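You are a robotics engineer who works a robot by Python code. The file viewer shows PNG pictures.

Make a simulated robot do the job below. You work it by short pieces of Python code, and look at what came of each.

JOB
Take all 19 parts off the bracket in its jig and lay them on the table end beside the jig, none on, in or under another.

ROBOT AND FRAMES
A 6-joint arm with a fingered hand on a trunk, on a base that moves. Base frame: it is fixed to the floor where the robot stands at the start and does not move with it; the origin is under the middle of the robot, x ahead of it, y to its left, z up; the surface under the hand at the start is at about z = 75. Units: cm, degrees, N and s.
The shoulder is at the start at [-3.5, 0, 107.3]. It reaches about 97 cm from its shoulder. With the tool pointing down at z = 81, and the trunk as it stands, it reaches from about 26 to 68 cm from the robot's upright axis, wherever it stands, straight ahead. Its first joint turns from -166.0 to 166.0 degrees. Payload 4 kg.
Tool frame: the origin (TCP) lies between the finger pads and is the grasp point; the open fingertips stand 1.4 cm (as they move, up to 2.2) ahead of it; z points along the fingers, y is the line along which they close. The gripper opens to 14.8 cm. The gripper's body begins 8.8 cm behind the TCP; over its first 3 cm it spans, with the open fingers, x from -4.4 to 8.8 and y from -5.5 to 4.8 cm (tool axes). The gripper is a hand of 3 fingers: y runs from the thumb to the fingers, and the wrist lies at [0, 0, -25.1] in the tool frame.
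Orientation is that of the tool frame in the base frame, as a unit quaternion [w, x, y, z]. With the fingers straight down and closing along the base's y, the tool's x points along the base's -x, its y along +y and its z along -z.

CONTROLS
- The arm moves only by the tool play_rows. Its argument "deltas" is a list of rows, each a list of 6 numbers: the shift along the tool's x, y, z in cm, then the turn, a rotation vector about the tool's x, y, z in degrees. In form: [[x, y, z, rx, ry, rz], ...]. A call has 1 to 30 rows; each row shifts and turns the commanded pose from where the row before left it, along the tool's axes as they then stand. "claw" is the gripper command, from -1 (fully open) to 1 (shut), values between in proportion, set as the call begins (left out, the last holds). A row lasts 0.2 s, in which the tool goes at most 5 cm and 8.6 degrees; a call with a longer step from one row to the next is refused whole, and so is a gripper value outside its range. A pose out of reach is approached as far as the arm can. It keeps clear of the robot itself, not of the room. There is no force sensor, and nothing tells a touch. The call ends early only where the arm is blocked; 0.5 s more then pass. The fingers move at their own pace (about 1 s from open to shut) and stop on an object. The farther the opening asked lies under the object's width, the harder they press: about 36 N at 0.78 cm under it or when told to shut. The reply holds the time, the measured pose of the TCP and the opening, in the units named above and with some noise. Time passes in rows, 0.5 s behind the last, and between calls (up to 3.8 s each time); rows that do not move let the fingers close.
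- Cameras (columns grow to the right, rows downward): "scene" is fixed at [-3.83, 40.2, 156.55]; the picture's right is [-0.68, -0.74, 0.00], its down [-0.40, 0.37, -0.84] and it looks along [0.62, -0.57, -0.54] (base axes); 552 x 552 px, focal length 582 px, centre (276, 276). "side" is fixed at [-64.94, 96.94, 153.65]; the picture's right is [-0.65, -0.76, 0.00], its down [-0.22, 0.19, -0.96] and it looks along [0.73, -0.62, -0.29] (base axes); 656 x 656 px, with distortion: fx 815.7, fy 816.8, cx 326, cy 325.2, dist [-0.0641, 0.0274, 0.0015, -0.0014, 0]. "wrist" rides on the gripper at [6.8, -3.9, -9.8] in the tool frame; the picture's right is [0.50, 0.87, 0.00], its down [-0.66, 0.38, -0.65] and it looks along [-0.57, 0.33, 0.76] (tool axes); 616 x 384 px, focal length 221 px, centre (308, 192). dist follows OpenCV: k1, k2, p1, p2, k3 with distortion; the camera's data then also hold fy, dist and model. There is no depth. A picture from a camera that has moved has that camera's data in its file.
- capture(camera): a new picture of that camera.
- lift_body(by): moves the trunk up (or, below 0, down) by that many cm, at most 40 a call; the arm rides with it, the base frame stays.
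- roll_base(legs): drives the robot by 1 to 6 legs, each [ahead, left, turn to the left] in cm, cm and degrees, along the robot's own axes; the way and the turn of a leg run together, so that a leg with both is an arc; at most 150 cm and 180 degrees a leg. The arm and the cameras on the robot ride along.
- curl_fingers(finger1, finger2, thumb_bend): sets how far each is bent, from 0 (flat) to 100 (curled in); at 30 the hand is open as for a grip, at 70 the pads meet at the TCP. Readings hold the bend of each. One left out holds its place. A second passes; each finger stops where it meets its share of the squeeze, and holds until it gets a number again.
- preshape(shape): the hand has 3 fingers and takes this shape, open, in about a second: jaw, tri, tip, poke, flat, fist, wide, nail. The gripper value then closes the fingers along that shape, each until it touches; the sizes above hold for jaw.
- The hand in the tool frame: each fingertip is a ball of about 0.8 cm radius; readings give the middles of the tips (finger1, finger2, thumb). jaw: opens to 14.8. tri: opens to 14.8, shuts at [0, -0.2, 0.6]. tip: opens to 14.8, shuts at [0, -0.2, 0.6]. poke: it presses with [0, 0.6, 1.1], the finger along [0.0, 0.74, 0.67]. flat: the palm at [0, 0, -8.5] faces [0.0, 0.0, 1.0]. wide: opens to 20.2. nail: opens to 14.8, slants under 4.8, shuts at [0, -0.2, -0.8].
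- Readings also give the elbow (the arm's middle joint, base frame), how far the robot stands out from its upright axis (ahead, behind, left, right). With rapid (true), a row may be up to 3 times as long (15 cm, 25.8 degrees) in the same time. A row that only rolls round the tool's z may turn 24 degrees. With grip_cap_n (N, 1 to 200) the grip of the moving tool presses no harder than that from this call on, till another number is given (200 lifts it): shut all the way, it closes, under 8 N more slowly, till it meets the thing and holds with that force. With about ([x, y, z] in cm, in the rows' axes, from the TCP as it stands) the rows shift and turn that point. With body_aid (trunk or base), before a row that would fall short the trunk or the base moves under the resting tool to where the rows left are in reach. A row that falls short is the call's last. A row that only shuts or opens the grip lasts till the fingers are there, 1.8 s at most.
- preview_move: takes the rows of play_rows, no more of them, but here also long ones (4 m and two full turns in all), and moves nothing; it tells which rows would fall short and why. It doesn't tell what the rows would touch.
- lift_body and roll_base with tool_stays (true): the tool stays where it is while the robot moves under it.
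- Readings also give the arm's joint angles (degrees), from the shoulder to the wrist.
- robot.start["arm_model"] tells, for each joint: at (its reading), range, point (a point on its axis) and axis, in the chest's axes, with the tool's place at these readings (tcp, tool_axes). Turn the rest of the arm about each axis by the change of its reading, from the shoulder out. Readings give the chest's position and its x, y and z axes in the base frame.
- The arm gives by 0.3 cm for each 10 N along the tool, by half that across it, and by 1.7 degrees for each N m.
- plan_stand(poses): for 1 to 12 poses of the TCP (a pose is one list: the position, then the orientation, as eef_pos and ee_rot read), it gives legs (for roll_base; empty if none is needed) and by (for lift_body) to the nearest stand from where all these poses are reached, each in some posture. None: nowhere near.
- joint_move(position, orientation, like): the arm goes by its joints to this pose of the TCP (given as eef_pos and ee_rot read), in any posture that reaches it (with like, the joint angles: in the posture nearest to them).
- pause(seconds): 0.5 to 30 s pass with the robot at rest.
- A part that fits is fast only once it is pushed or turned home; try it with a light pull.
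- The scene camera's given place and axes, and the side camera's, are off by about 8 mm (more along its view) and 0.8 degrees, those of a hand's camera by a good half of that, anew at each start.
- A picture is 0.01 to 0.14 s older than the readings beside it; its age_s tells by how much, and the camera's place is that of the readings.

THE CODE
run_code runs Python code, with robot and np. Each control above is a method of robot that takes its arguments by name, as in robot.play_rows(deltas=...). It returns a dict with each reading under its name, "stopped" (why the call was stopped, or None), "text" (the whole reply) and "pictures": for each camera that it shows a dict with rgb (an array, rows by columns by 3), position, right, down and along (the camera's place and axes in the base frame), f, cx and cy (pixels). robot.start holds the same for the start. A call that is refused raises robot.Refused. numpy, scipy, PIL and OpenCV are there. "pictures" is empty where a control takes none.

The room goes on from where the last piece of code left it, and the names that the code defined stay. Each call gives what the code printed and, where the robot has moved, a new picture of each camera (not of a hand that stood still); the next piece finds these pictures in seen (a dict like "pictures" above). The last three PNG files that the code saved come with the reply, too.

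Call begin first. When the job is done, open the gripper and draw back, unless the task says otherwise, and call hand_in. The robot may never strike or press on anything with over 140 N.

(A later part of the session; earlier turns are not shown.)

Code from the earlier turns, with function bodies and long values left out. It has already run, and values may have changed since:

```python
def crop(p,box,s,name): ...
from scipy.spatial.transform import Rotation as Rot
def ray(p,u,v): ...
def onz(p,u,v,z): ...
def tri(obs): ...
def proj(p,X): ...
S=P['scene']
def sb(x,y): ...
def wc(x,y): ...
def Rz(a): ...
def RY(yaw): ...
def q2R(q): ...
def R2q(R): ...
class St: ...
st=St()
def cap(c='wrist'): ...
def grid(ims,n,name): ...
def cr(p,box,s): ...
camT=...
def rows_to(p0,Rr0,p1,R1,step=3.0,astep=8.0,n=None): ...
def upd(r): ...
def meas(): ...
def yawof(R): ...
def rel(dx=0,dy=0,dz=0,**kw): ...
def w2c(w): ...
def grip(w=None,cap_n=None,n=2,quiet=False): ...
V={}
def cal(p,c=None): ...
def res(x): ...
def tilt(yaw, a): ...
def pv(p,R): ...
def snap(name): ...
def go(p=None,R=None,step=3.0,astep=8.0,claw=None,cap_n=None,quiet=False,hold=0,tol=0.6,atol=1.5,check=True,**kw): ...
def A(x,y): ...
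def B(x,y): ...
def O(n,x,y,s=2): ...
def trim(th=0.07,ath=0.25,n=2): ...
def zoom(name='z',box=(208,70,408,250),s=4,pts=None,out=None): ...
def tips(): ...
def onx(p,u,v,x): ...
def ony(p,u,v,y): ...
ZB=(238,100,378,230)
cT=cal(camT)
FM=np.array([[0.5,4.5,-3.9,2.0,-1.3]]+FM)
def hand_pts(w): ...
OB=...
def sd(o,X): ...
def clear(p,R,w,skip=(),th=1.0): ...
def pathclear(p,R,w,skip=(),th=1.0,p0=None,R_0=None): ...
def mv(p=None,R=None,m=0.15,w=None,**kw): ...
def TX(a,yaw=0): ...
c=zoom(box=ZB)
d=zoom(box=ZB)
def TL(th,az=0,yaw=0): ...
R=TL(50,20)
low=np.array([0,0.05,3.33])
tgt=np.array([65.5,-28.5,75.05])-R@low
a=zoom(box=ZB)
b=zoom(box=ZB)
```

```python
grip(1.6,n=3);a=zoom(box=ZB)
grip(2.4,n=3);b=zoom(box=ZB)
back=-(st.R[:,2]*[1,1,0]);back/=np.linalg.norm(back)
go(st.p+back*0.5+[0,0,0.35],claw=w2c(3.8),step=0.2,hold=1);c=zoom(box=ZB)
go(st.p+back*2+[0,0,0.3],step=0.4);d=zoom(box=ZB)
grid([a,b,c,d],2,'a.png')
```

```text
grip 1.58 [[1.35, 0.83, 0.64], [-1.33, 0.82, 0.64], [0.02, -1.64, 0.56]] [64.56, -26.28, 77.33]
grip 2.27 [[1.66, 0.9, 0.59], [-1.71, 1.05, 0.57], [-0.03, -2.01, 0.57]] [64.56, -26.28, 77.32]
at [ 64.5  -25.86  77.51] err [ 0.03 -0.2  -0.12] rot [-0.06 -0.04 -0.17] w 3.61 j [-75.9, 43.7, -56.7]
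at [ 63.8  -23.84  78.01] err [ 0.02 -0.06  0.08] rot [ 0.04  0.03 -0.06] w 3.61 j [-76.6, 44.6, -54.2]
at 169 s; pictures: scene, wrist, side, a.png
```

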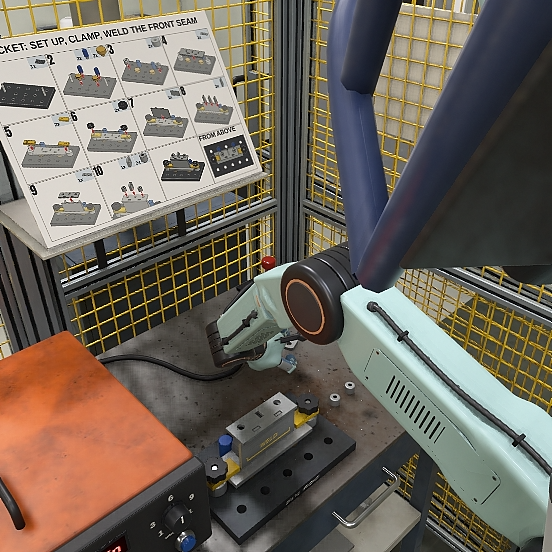

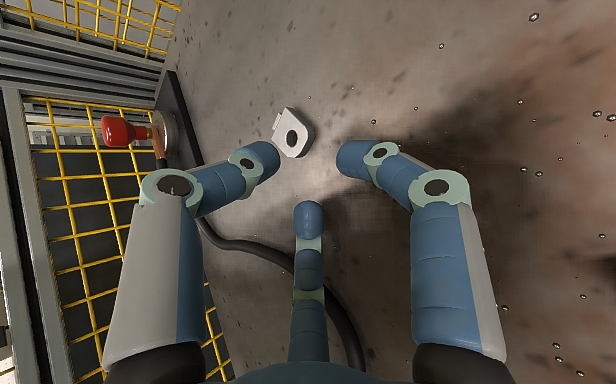

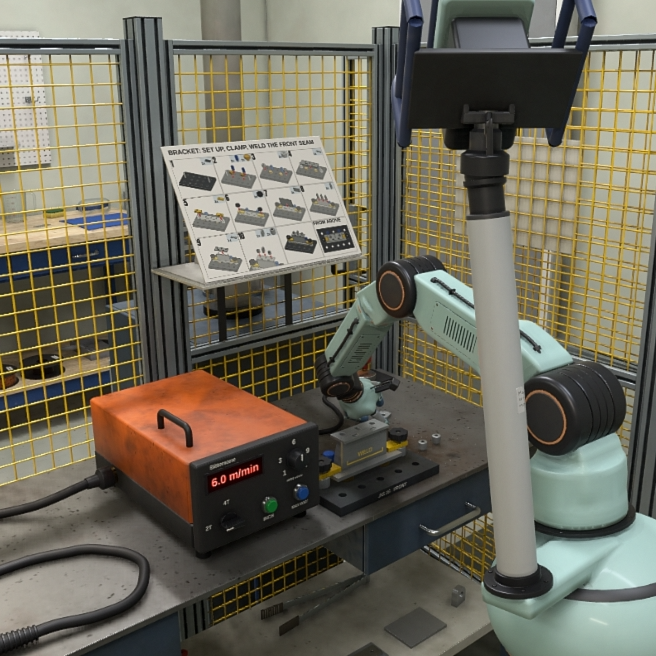

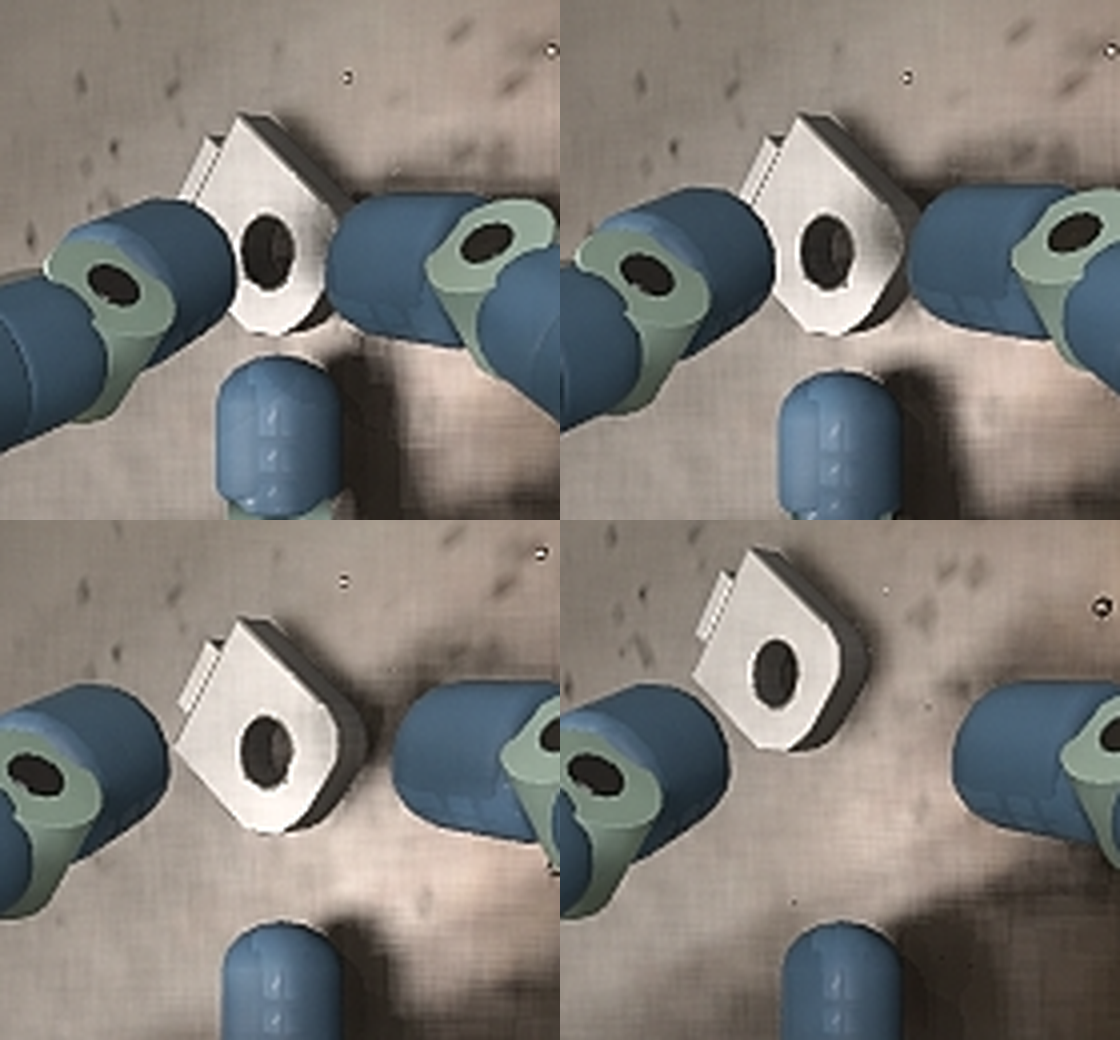

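```python
p=cal(V['z']);print('lug hole',onz(p,238+(775-560)/4,100+(673-520)/4,75.8))
def line_x(obs):
    A=[];b=[]
    for p,u,v in obs:
        o,d=ray(p,u,v);n=np.cross(d,[1,0,0]);n/=np.linalg.norm(n);A.append(n[1:]);b.append(n@o)
    return np.linalg.lstsq(np.array(A),np.array(b),rcond=None)[0]
print('rail',line_x([O('w3',80,410),O('w4',560,555)]),line_x([O('w3',80,455),O('w4',560,605)]),line_x([O('w3',80,432),O('w4',560,580),(S,400,253)]))
mv(st.p+[0,0,6]);mv([55,-30,87]);mv([53,-28,91],0)
grip(8.4,n=4)
mv([47.62,-3.64,92],-90);mv([47.62,-3.64,88.5]);trim();mv([47.62,-3.64,85.87],step=1);trim()
zoom(box=(158,60,458,280),out='a.png')
```

```text
lug hole [ 65.49 -27.97  75.8 ]
rail [-96.9   68.15] [-57.46  93.07] [-51.21  94.63]
at [ 63.84 -23.88  83.97] err [ 0.06 -0.1   0.04] rot [0.23 0.16 0.16] w 3.61 j [-72.4, 45.3, -60.2]
at [ 55.11 -30.09  86.96] err [ 0.11 -0.09 -0.04] rot [ 0.28 -0.15  0.3 ] w 3.61 j [-86.4, 37.9, -48.2]
at [ 53.04 -28.11  91.11] err [ 0.04 -0.11  0.11] rot [0.   0.23 0.  ] w 3.63 j [5.0, 62.4, -119.4]
grip 8.36 [[4.36, 2.52, 0.6], [-4.26, 2.5, 0.64], [-0.08, -4.91, 0.66]] [53.03, -28.06, 91.09]
at [47.6  -3.76 91.98] err [-0.02 -0.12 -0.02] rot [ 0.08 -0.08 -0.16] w 8.33 j [1.1, 48.5, -5.0]
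at [47.63 -3.73 88.35] err [ 0.01 -0.09 -0.15] rot [0.24 0.08 0.16] w 8.33 j [1.3, 44.1, -5.5]
trim [ 0.15 -0.11 -0.04] [-0.08 -0.24 -0.32]
  near {'top': (0.37, 'f2'), 'gus': (-0.0, 'f2')}
Traceback (most recent call last):
  File "code27", line 11, in <module>
    mv([47.62,-3.64,92],-90);mv([47.62,-3.64,88.5]);trim();mv([47.62,-3.64,85.87],step=1);trim()
                                                           ~~^^^^^^^^^^^^^^^^^^^^^^^^^^^^
  File "code23", line 60, in mv
    if any(v[0]<m for v in c.values()): raise RuntimeError('clearance')
                                        ^^^^^^^^^^^^^^^^^^^^^^^^^^^^^^^
RuntimeError: clearance
at 179 s; pictures: scene, wrist, side
```

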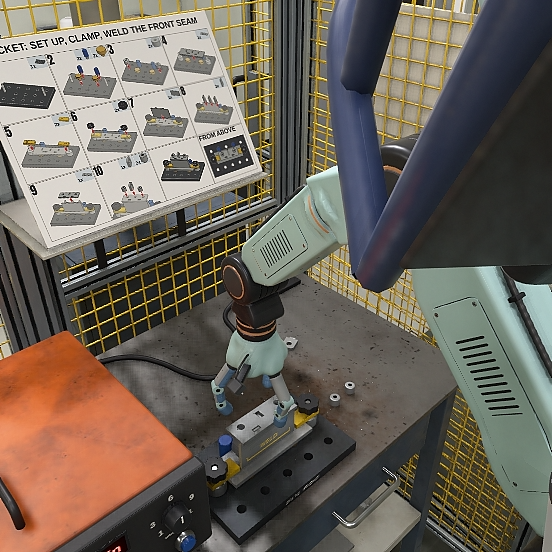

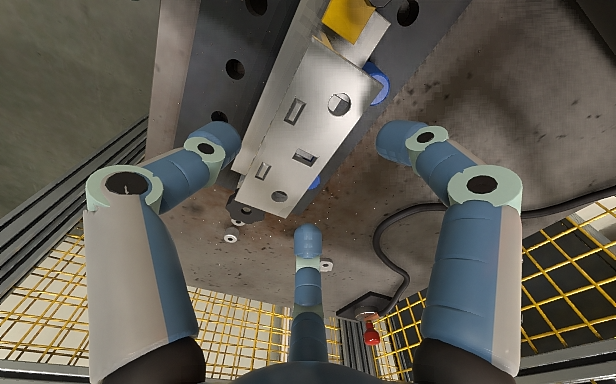

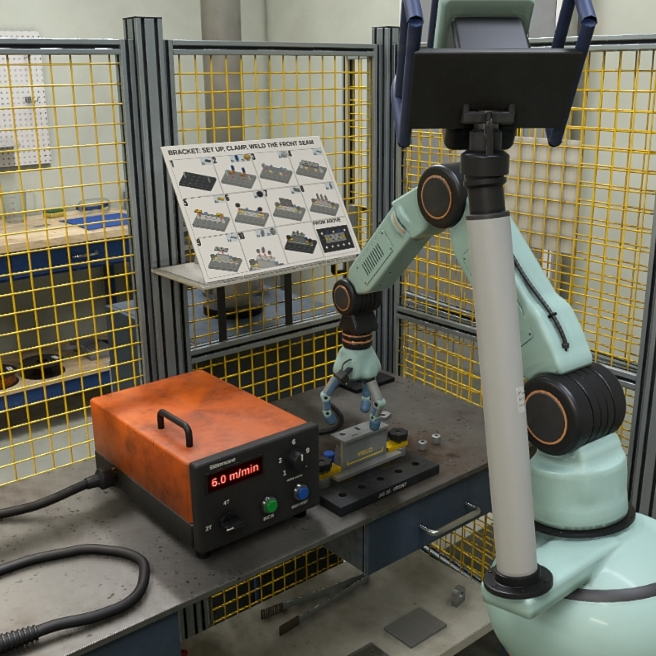

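```python
grid([cr(V['v9'],(190,320,430,384),4),cr(V['w4'],(190,255,430,319),4)],1,'b.png')
print('rail',[line_x([(cal(V['v9']),250,a),(cal(V['w4']),250,b)]) for a,b in [(345,277),(362,304)]])
OB['gus']=('b',[45.7,-8.6,78.9],[48.7,1.3,85.05])
mv([47.62,-3.64,85.87],step=1);trim()
ZW=(178,80,438,270)
a=zoom(box=ZW,s=3)
r=grip(None,cap_n=10,n=6);b=zoom(box=ZW,s=3)
grid([a,b],2,'a.png')
```

```text
rail [array([-54.87,  90.22]), array([-58.99,  92.65])]
  near {'top': (0.37, 'f2'), 'gus': (0.59, 'f2')}
at [47.73 -3.56 85.75] err [ 0.11  0.08 -0.12] rot [-0.08 -0.24 -0.32] w 8.33 j [0.9, 40.2, -4.4]
trim [-0.23  0.    0.  ] [-0.16 -0.   -0.  ]
grip 5.3 [[2.39, 1.71, 0.56], [-2.38, 1.88, 0.39], [-0.04, -3.69, 0.6]] [47.41, -3.64, 85.86]
at 183 s; pictures: scene, wrist, side, b.png, a.png
```

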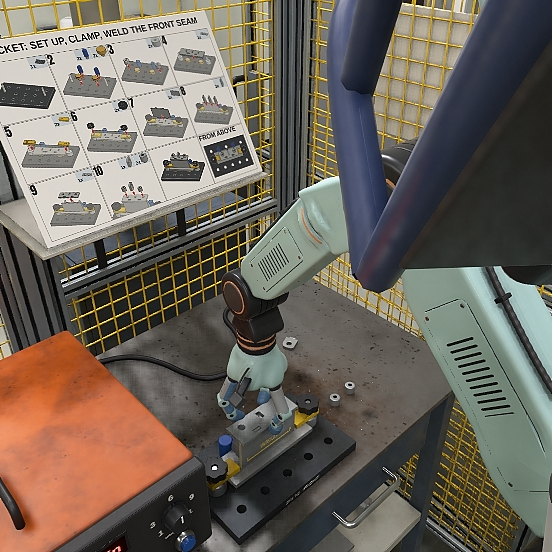

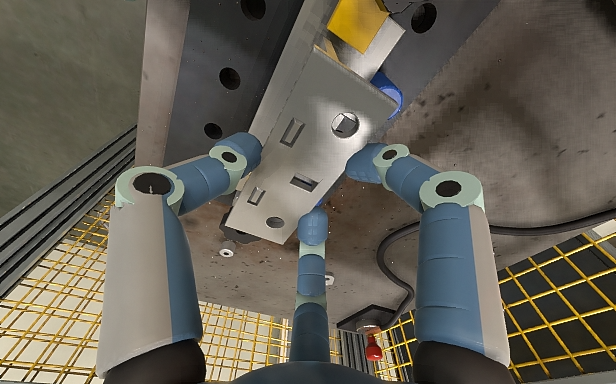

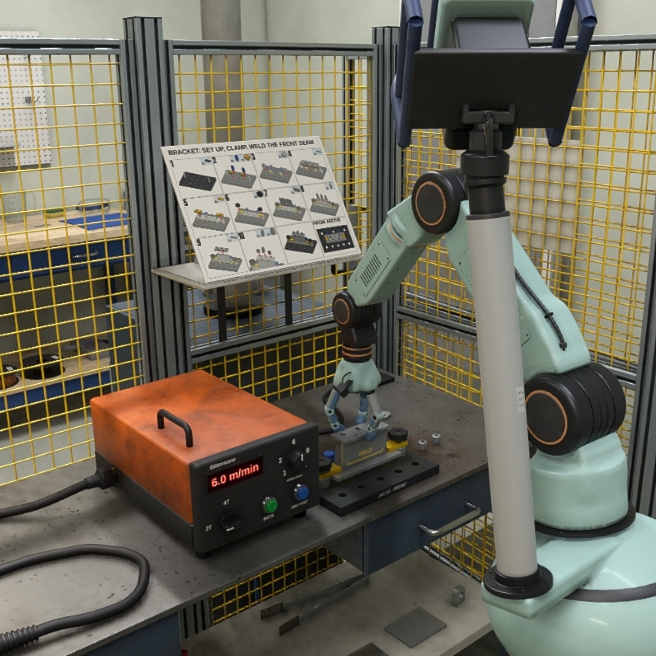

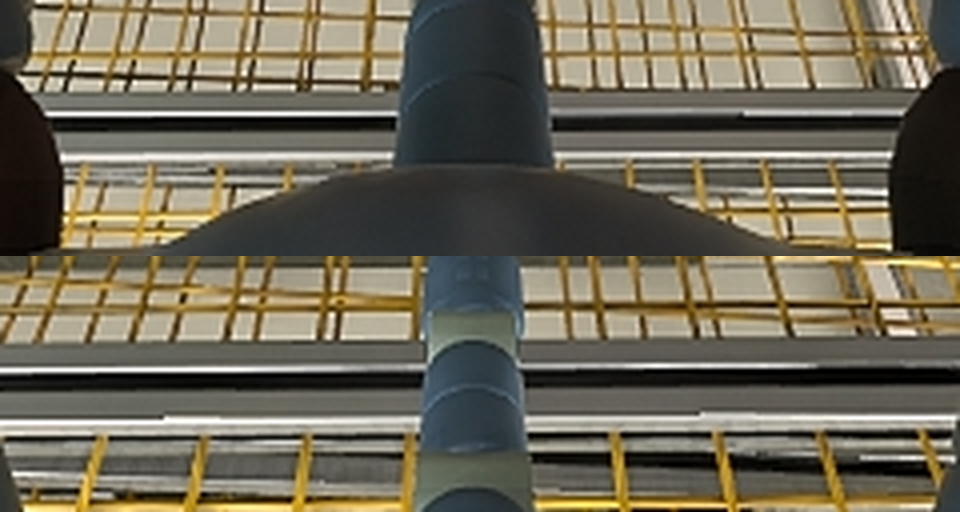

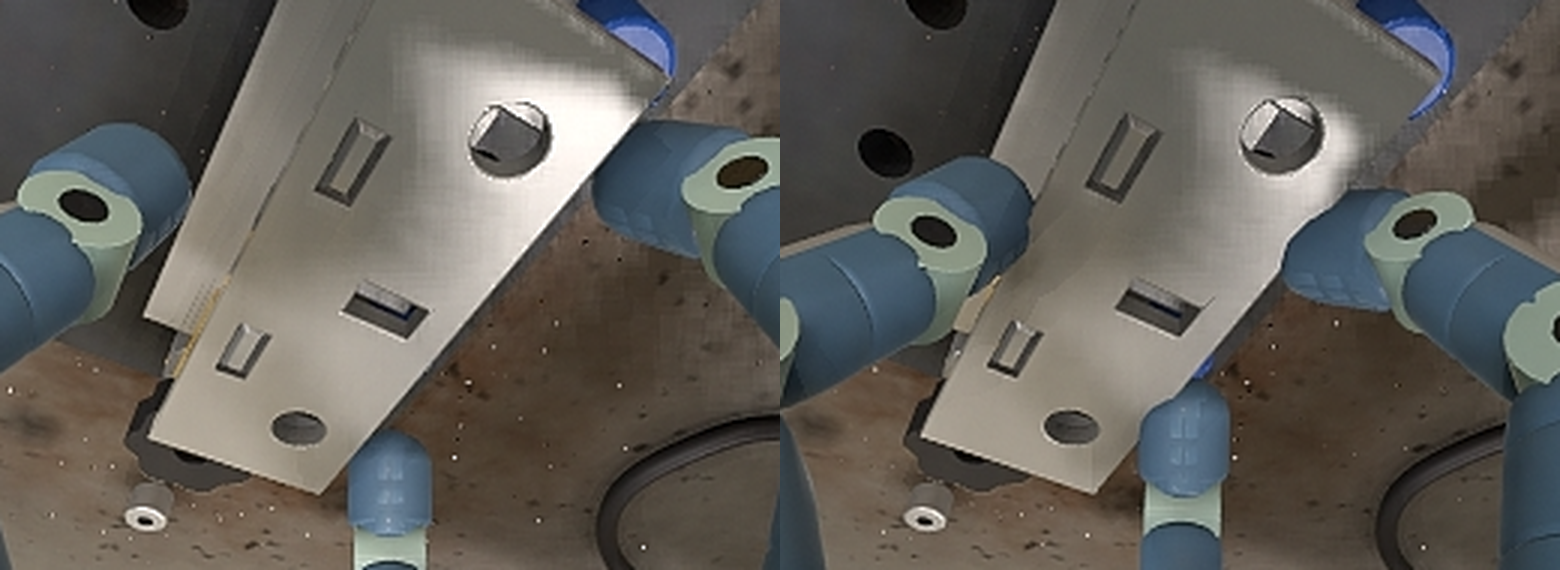

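```python
OB['fence']=('b',[20,-60,0],[95,-54,200])
del OB['top']
rel(dz=0.4,step=0.2);a=zoom(box=ZW,s=3);print(st.r['fingertips'])
rel(dz=0.6,step=0.2);b=zoom(box=ZW,s=3);print(st.r['fingertips'])
c=cr(cap('side'),(320,390,420,463),7.8)
grid([a,b,c],2,'a.png')
```

```text
at [47.59 -3.67 86.09] err [-0.03 -0.03 -0.18] rot [-0.16 -0.   -0.  ] w 5.33 j [0.8, 41.1, -4.6]
[[2.53, 1.71, 0.48], [-2.53, 1.7, 0.39], [-0.02, -3.8, 0.7]]
at [47.58 -3.62 86.82] err [-0.04  0.02 -0.05] rot [-0.16 -0.   -0.  ] w 5.33 j [0.8, 42.0, -4.6]
[[2.53, 1.71, 0.48], [-2.53, 1.7, 0.39], [-0.02, -3.8, 0.7]]
at 185 s; pictures: scene, wrist, side, a.png
```

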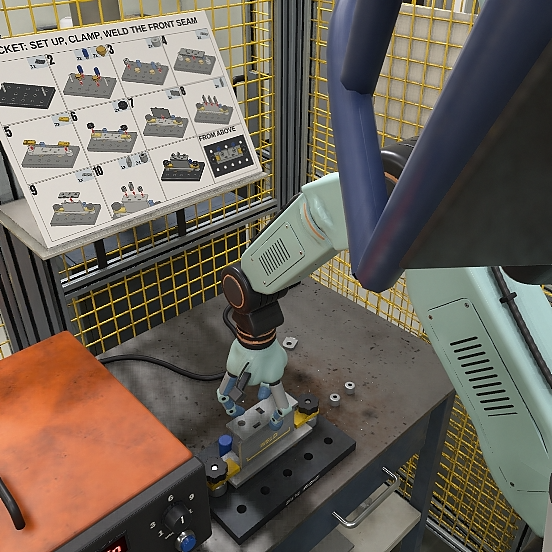

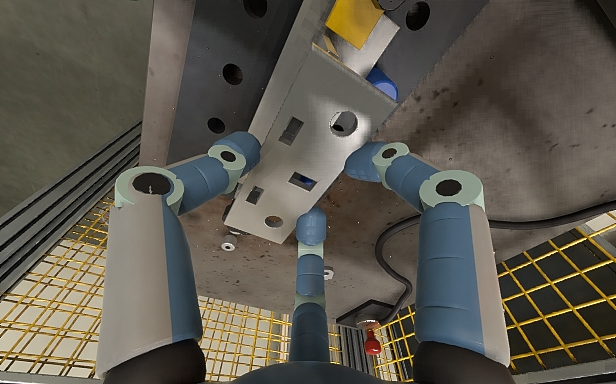

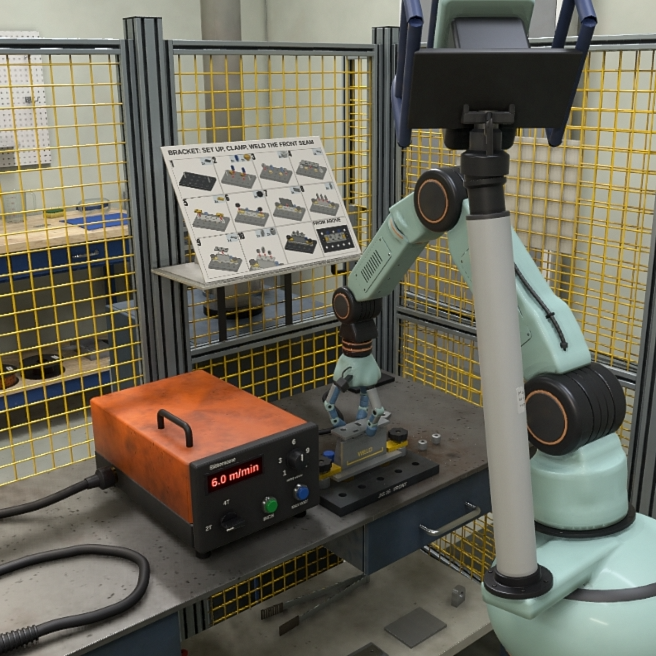

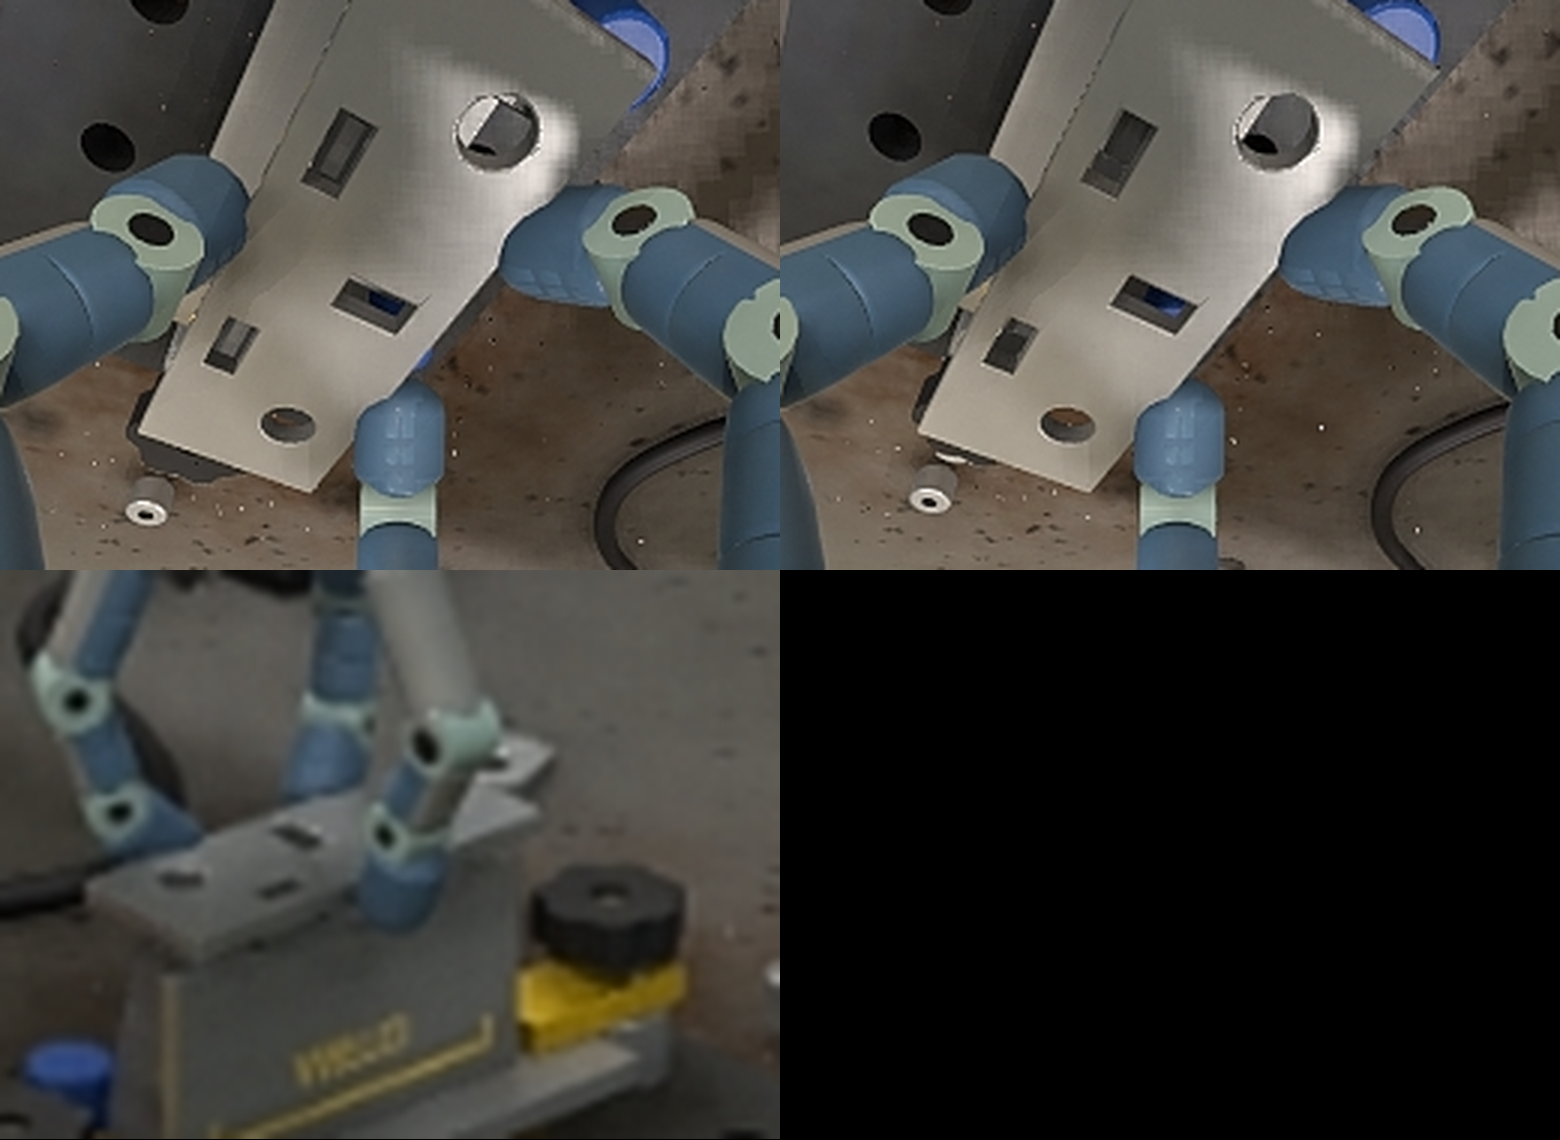

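```python
rel(dz=4,step=1)
mv([44,-30,90],-45,step=2.5,astep=6);mv([42.3,-44,82],0,step=2.5,astep=6);a=zoom(box=ZW,s=3)
mv([42.3,-44,77.3],step=1.2);trim();print(st.r['fingertips'])
mv([42.3,-44,76.45],step=0.3,m=-0.3,hold=1);b=zoom(box=ZW,s=3)
grip(6.3,n=3);c=zoom(box=ZW,s=3);grip(7.6,n=3);rel(dz=3,step=1);d=zoom(box=ZW,s=3)
mv([42.3,-40,90])
OB['topP']=('b',[36.3,-47.2,75],[48.3,-42.7,75.65])
OB['lugP']=('c',[65.7,-28.6],2.3,75,75.85)
grid([a,b,c,d],2,'a.png')
```

```text
at [47.6  -3.8  90.84] err [-0.02 -0.16 -0.03] rot [-0.16 -0.   -0.  ] w 5.35 j [0.7, 47.1, -4.6]
at [ 44.14 -30.01  90.06] err [ 0.14 -0.01  0.06] rot [-0.06  0.15 -0.03] w 5.16 j [6.5, 51.7, -82.0]
at [ 42.43 -44.11  81.89] err [ 0.13 -0.11 -0.11] rot [0.   0.   0.11] w 5.12 j [8.3, 54.1, -138.8]
  near {'table': (0.83, 'f1')}
at [ 42.4  -44.2   77.16] err [ 0.1  -0.2  -0.14] rot [-0.11  0.    0.  ] w 5.08 j [8.7, 50.0, -138.9]
trim [ 0.07 -0.14  0.08] [-0.11  0.11 -0.11]
[[2.06, 1.81, 0.45], [-2.17, 1.83, 0.44], [0.01, -3.65, 0.7]]
  near {'table': (-0.02, 'f1')}
at [ 42.32 -43.88  76.53] err [0.02 0.12 0.08] rot [-0.11  0.11  0.  ] w 5.08 j [8.7, 49.4, -138.9]
grip 6.39 [[3.42, 2.05, 0.65], [-3.37, 2.05, 0.63], [0.01, -3.99, 0.69]] [42.33, -43.89, 76.54]
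grip 7.56 [[3.89, 2.38, 0.55], [-3.87, 2.28, 0.59], [0.02, -4.6, 0.55]] [42.33, -43.89, 76.54]
at [ 42.36 -43.92  79.56] err [0.06 0.08 0.11] rot [-0.23  0.11 -0.11] w 7.57 j [8.5, 51.5, -138.7]
at [ 42.18 -40.02  90.16] err [-0.12 -0.02  0.16] rot [-0.23  0.11  0.  ] w 7.57 j [7.6, 57.5, -135.9]
at 199 s; pictures: scene, wrist, side, a.png
```

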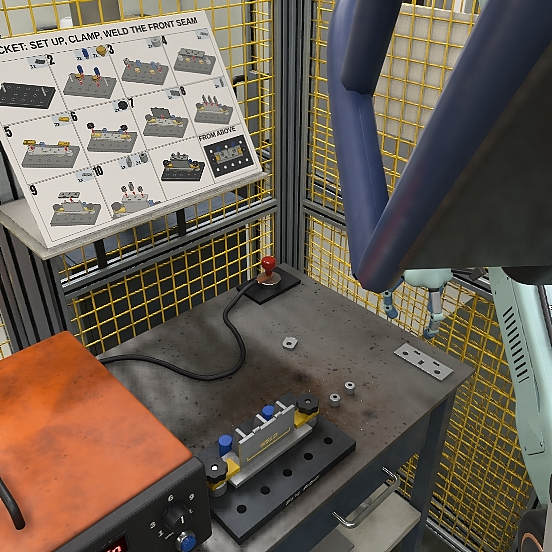

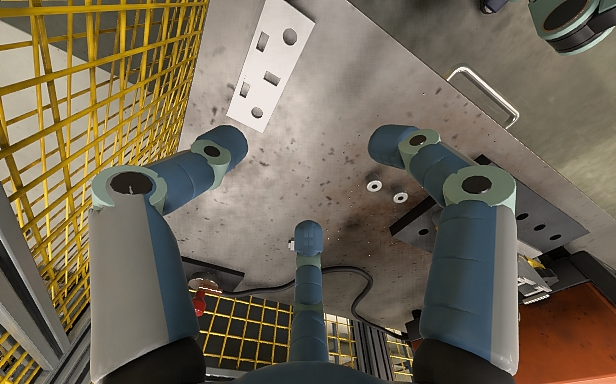

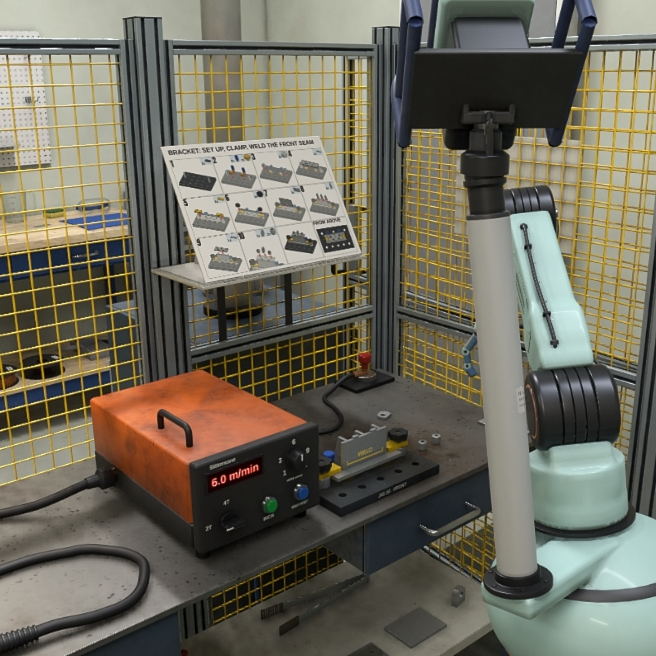

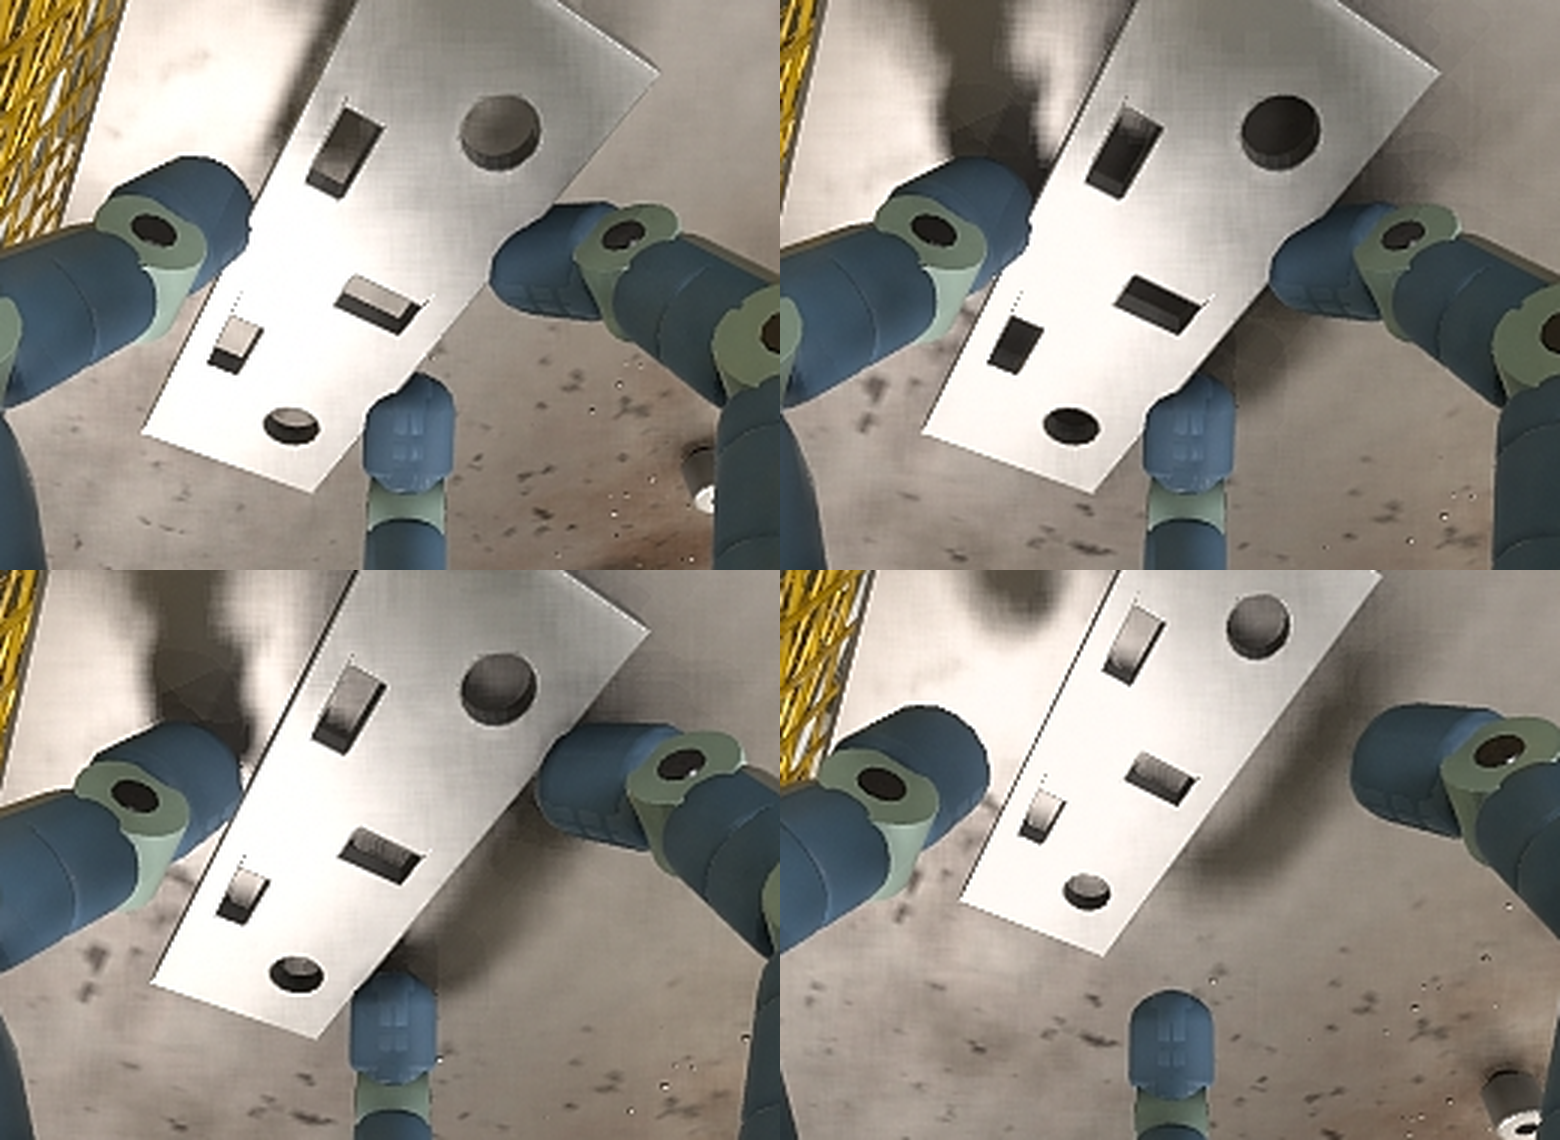

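```python
grip(11,n=3)
mv([47.5,-12,91],50,hold=2);snap('g1')
mv([47.5,-6,91],-30,hold=2);snap('g0')
mv([47.5,-2,91],-120,hold=2);snap('g2')
mv([50,-3.6,91],-210,hold=2);snap('g3')
grid([cr(V[k],(188,40,428,240),3.3) for k in ['g1','g0','g2','g3']],2,'a.png')
```

```text
grip 10.55 [[5.4, 3.17, 0.56], [-5.46, 3.03, 0.56], [0.0, -6.35, 0.63]] [42.15, -40.04, 90.16]
at [ 47.36 -11.89  91.18] err [-0.14  0.11  0.18] rot [0.16 0.2  0.05] w 10.56 j [3.1, 49.0, -155.7]
at [47.57 -5.97 91.09] err [0.07 0.03 0.09] rot [ 0.28  0.16 -0.13] w 10.56 j [2.0, 47.6, -68.3]
at [47.29 -2.04 91.18] err [-0.21 -0.04  0.18] rot [-0.1  -0.06  0.  ] w 10.56 j [0.4, 46.9, 27.5]
at [49.81 -3.57 91.28] err [-0.19  0.03  0.28] rot [ 0.22 -0.06  0.2 ] w 10.56 j [1.1, 49.7, 115.1]
at 216 s; pictures: scene, wrist, side, a.png
```

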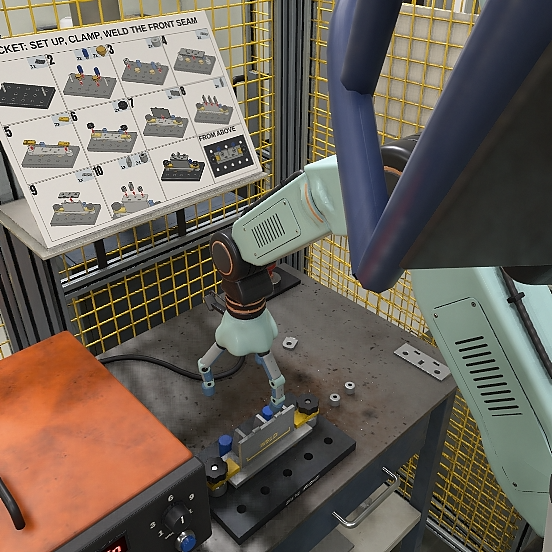

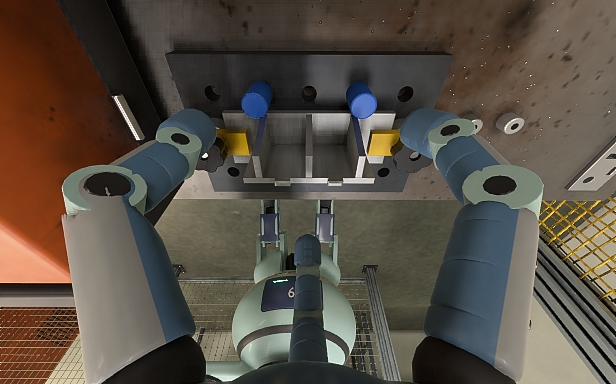

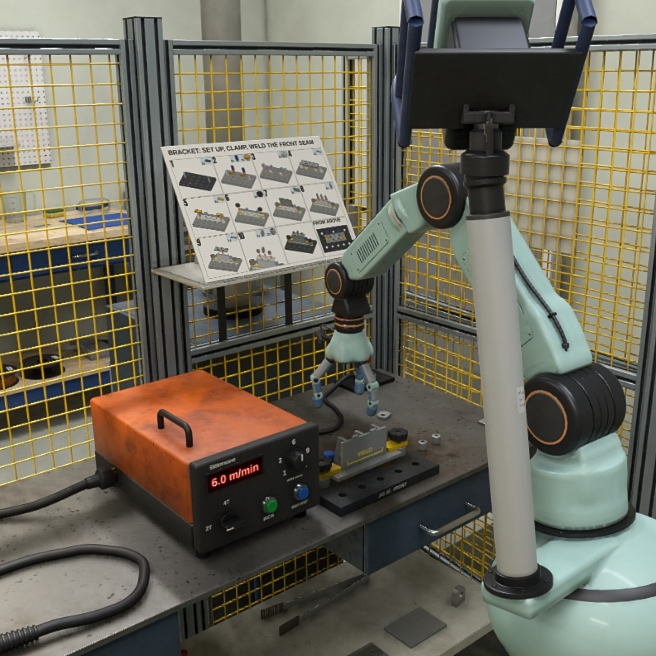

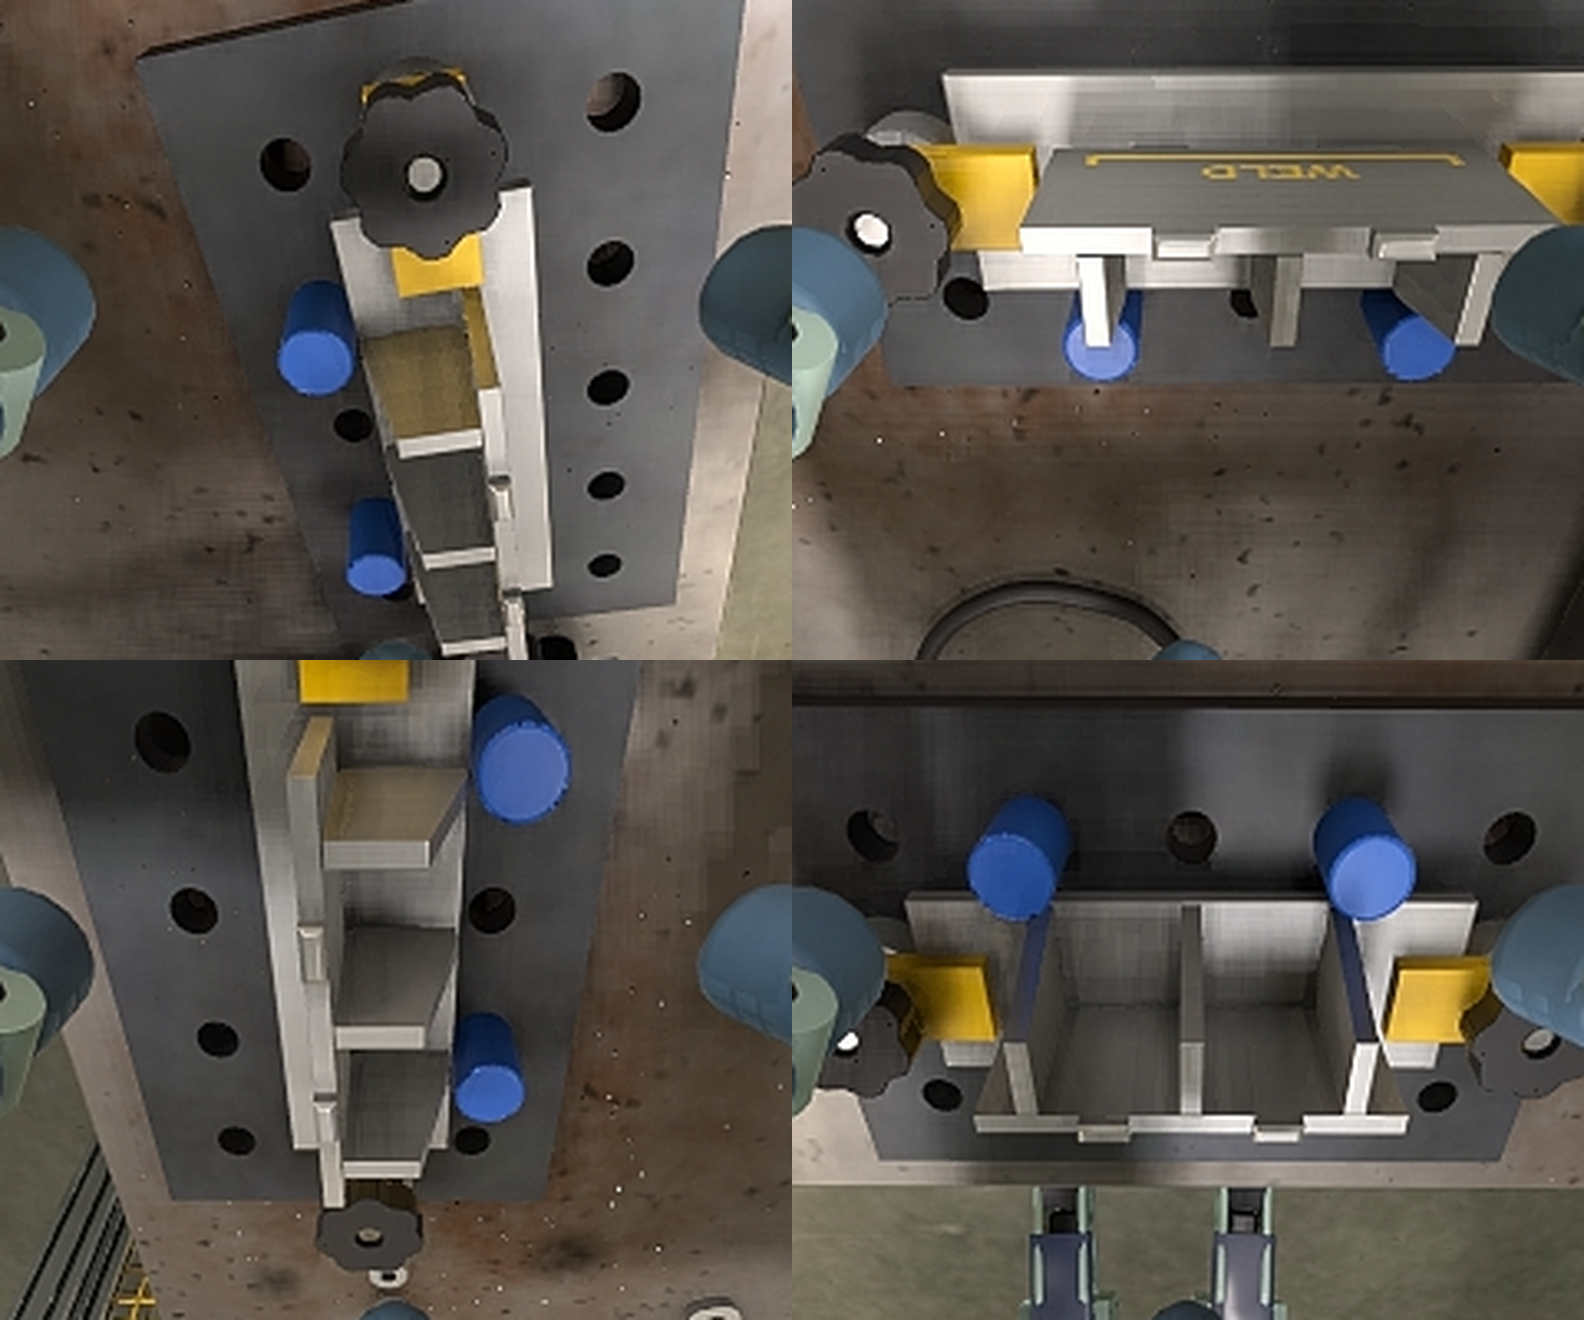

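```python
def G(x,y):
    n=[['g1','g0'],['g2','g3']][int(y>=660)][int(x>=792)]
    return (cal(V[n]),188+(x%792)/3.3,40+(y%660)/3.3)
pts={'gR back -y':[G(400,441),G(1086,346),G(1377,1043),G(420,1174)],'gR back +y':[G(402,456),G(1109,346),G(1353,1043),G(422,1163)],
'gM back -y':[G(426,556),G(1270,346),G(1203,1043),G(423,1047)],'gM back +y':[G(1295,346),G(1181,1043),G(425,1026)],
'gL back -y':[G(1456,345),G(1028,1043),G(428,866)],'gL back +y':[G(1481,345),G(1004,1043),G(431,842)],
'web R front':[G(1023,228),G(1406,1132),G(501,388)],'web L front':[G(977,1132),G(288,778)],'web L back':[G(975,1116),G(318,778)],
'gL bottom back +y':[G(466,769),G(1033,908)],'pinL':[G(523,772),G(1015,876),G(377,575)],'pinR':[G(316,359),G(1102,352),G(1369,876),G(494,1095)]}
for k,o in pts.items(): print(k,*tri(o))
print(onz(*G(907,901),78.93),onz(*G(1476,901),78.93))
```

```text
gR back -y [48.07 -8.35 85.04] [0.11 0.12 0.03 0.01]
gR back +y [48.09 -7.8  85.07] [0.13 0.11 0.04 0.06]
gM back -y [48.04 -3.85 85.1 ] [0.13 0.15 0.06 0.  ]
gM back +y [48.1  -3.23 85.17] [0.09 0.11 0.05]
gL back -y [48.06  0.71 85.17] [0.1  0.13 0.06]
gL back +y [48.08  1.28 85.23] [0.11 0.11 0.01]
web R front [45.2  -9.58 85.07] [0.18 0.12 0.1 ]
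web L front [45.14  2.45 85.12] [0.03 0.03]
web L back [45.72  2.43 85.1 ] [0.06 0.06]
gL bottom back +y [49.23  1.27 79.26] [0.02 0.02]
pinL [50.6   1.45 80.43] [0.05 0.07 0.04]
pinR [50.73 -8.62 80.52] [0.22 0.2  0.06 0.09]
[49.28  5.2  78.93] [ 49.39 -12.38  78.93]
at 216 s; pictures: none, as the robot has not moved
```

```python
del OB['gus']
OB['web']=('b',[45.15,-9.6,78.9],[45.73,2.4,85.06])
OB['tabR']=('b',[45.15,-6.7,85],[45.73,-5.35,85.62]);OB['tabL']=('b',[45.15,-1.9,85],[45.73,-0.55,85.62])
for n,y in [('gR',-8.1),('gM',-3.6),('gL',0.92)]:
    OB[n]=('b',[45.75,y-0.3,78.9],[48.25,y+0.3,85.06])
OB['pinR']=('c',[50.6,-8.63],1.25,77,80.5);OB['pinL']=('c',[50.6,1.4],1.25,77,80.5)
print(clear([47.85,-8.1,85.0],-30,1.8))
grip(1.9,n=6)
mv([47.85,-8.1,90],-30);mv([47.85,-8.1,87]);trim()
a=zoom(box=ZB)
mv([47.85,-8.1,85.0],step=0.7,m=-0.1);trim()
b=zoom(box=ZB)
grid([a,b],2,'a.png')
```

```text
{'web': (0.1, 'f1'), 'tabR': (-0.12, 'f1'), 'gR': (0.35, 'f1')}
grip 1.84 [[1.54, 0.86, 0.58], [-1.47, 0.82, 0.61], [-0.05, -1.69, 0.6]] [49.81, -3.58, 91.28]
would fall short: row 9, 10, 11, 12, 13, 14, 15, 16, 17, 18, 19, 20, 21, 22, 23 (row 9: joint 6 at its end (1 is at the shoulder); short by 0.1 cm and 7.0 degrees; another posture of the arm reaches the last pose; with body_aid the robot looks for a place from which the rows are in reach)
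fingertips at the last pose, as now bent (base frame): [[46.9, -6.6, 89.7], [49.5, -8.1, 89.7], [46.9, -9.6, 89.7]]
Traceback (most recent call last):
  File "code33", line 10, in <module>
    mv([47.85,-8.1,90],-30);mv([47.85,-8.1,87]);trim()
    ~~^^^^^^^^^^^^^^^^^^^^^
  File "code23", line 61, in mv
    return go(p,R,**kw)
  File "code12", line 10, in go
    if not t.startswith('every row is in reach'): print(t); raise RuntimeError('preview')
                                                            ^^^^^^^^^^^^^^^^^^^^^^^^^^^^^
RuntimeError: preview
at 218 s; pictures: scene, wrist, side
```

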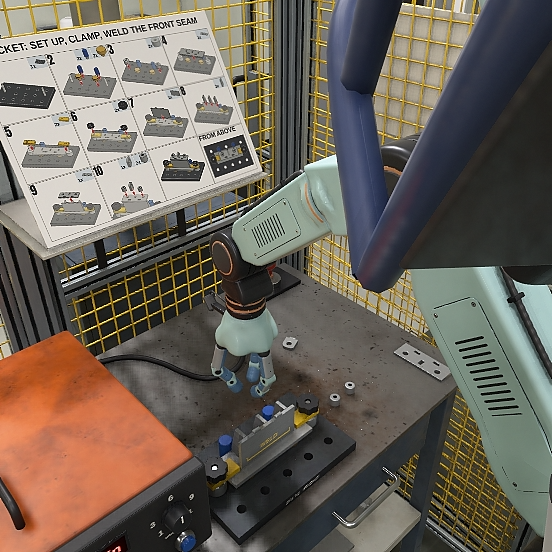

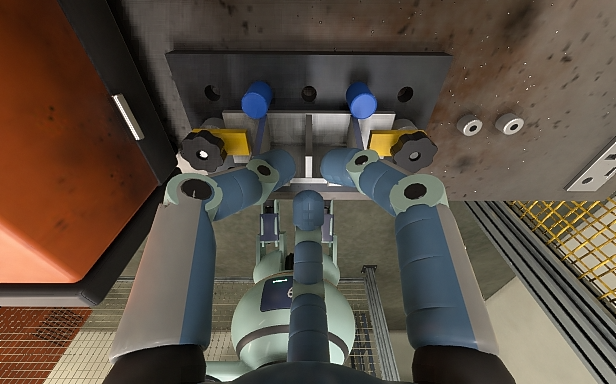

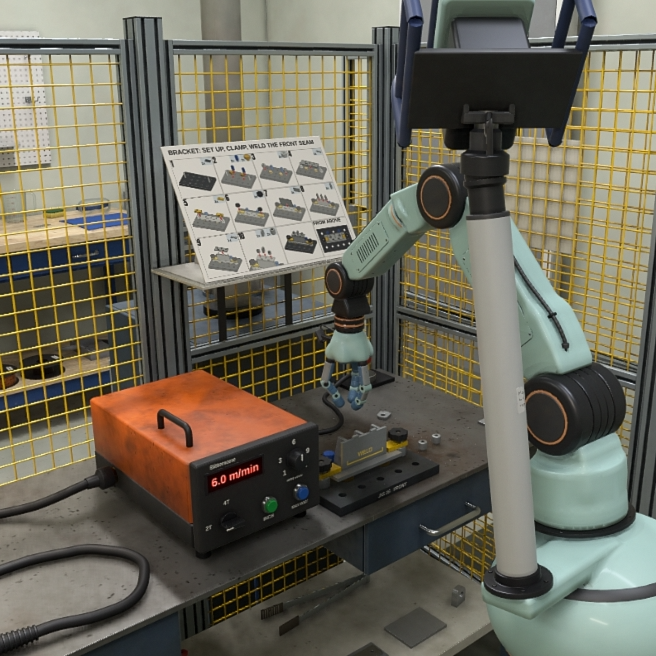

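```python
def curl(**kw):
    r=upd(robot.curl_fingers(**kw)); print('curl',r['bend'],r['fingertips'],r['gripper_width'],r['eef_pos']); return r
grip(2.2,cap_n=8,n=3)
curl(finger1=64,finger2=48,thumb_bend=64)
a=zoom(box=ZB)
curl(finger1=69,thumb_bend=69)
curl(finger1=74,thumb_bend=74)
b=zoom(box=ZB)
curl(finger1=64,thumb_bend=64)
grid([a,b],2,'a.png')
```

```text
grip 2.21 [[1.63, 0.93, 0.6], [-1.73, 0.97, 0.49], [0.03, -1.9, 0.67]] [49.81, -3.58, 91.28]
curl [64.0, 57.0, 64.0] [[1.69, 0.88, 0.64], [-2.72, 1.61, 0.65], [0.03, -1.9, 0.67]] 1.81 [49.81, -3.58, 91.28]
curl [69.0, 49.0, 69.0] [[0.9, 0.5, 0.6], [-4.17, 2.37, 0.69], [0.01, -0.94, 0.6]] 0.25 [49.81, -3.58, 91.28]
curl [70.0, 48.0, 72.0] [[0.63, 0.57, 0.48], [-4.17, 2.37, 0.69], [0.01, -0.54, 0.48]] 0.01 [49.81, -3.58, 91.28]
curl [65.0, 48.0, 64.0] [[1.58, 0.98, 0.58], [-4.17, 2.37, 0.69], [0.0, -2.0, 0.61]] 1.66 [49.81, -3.58, 91.28]
at 224 s; pictures: scene, wrist, side, a.png
```

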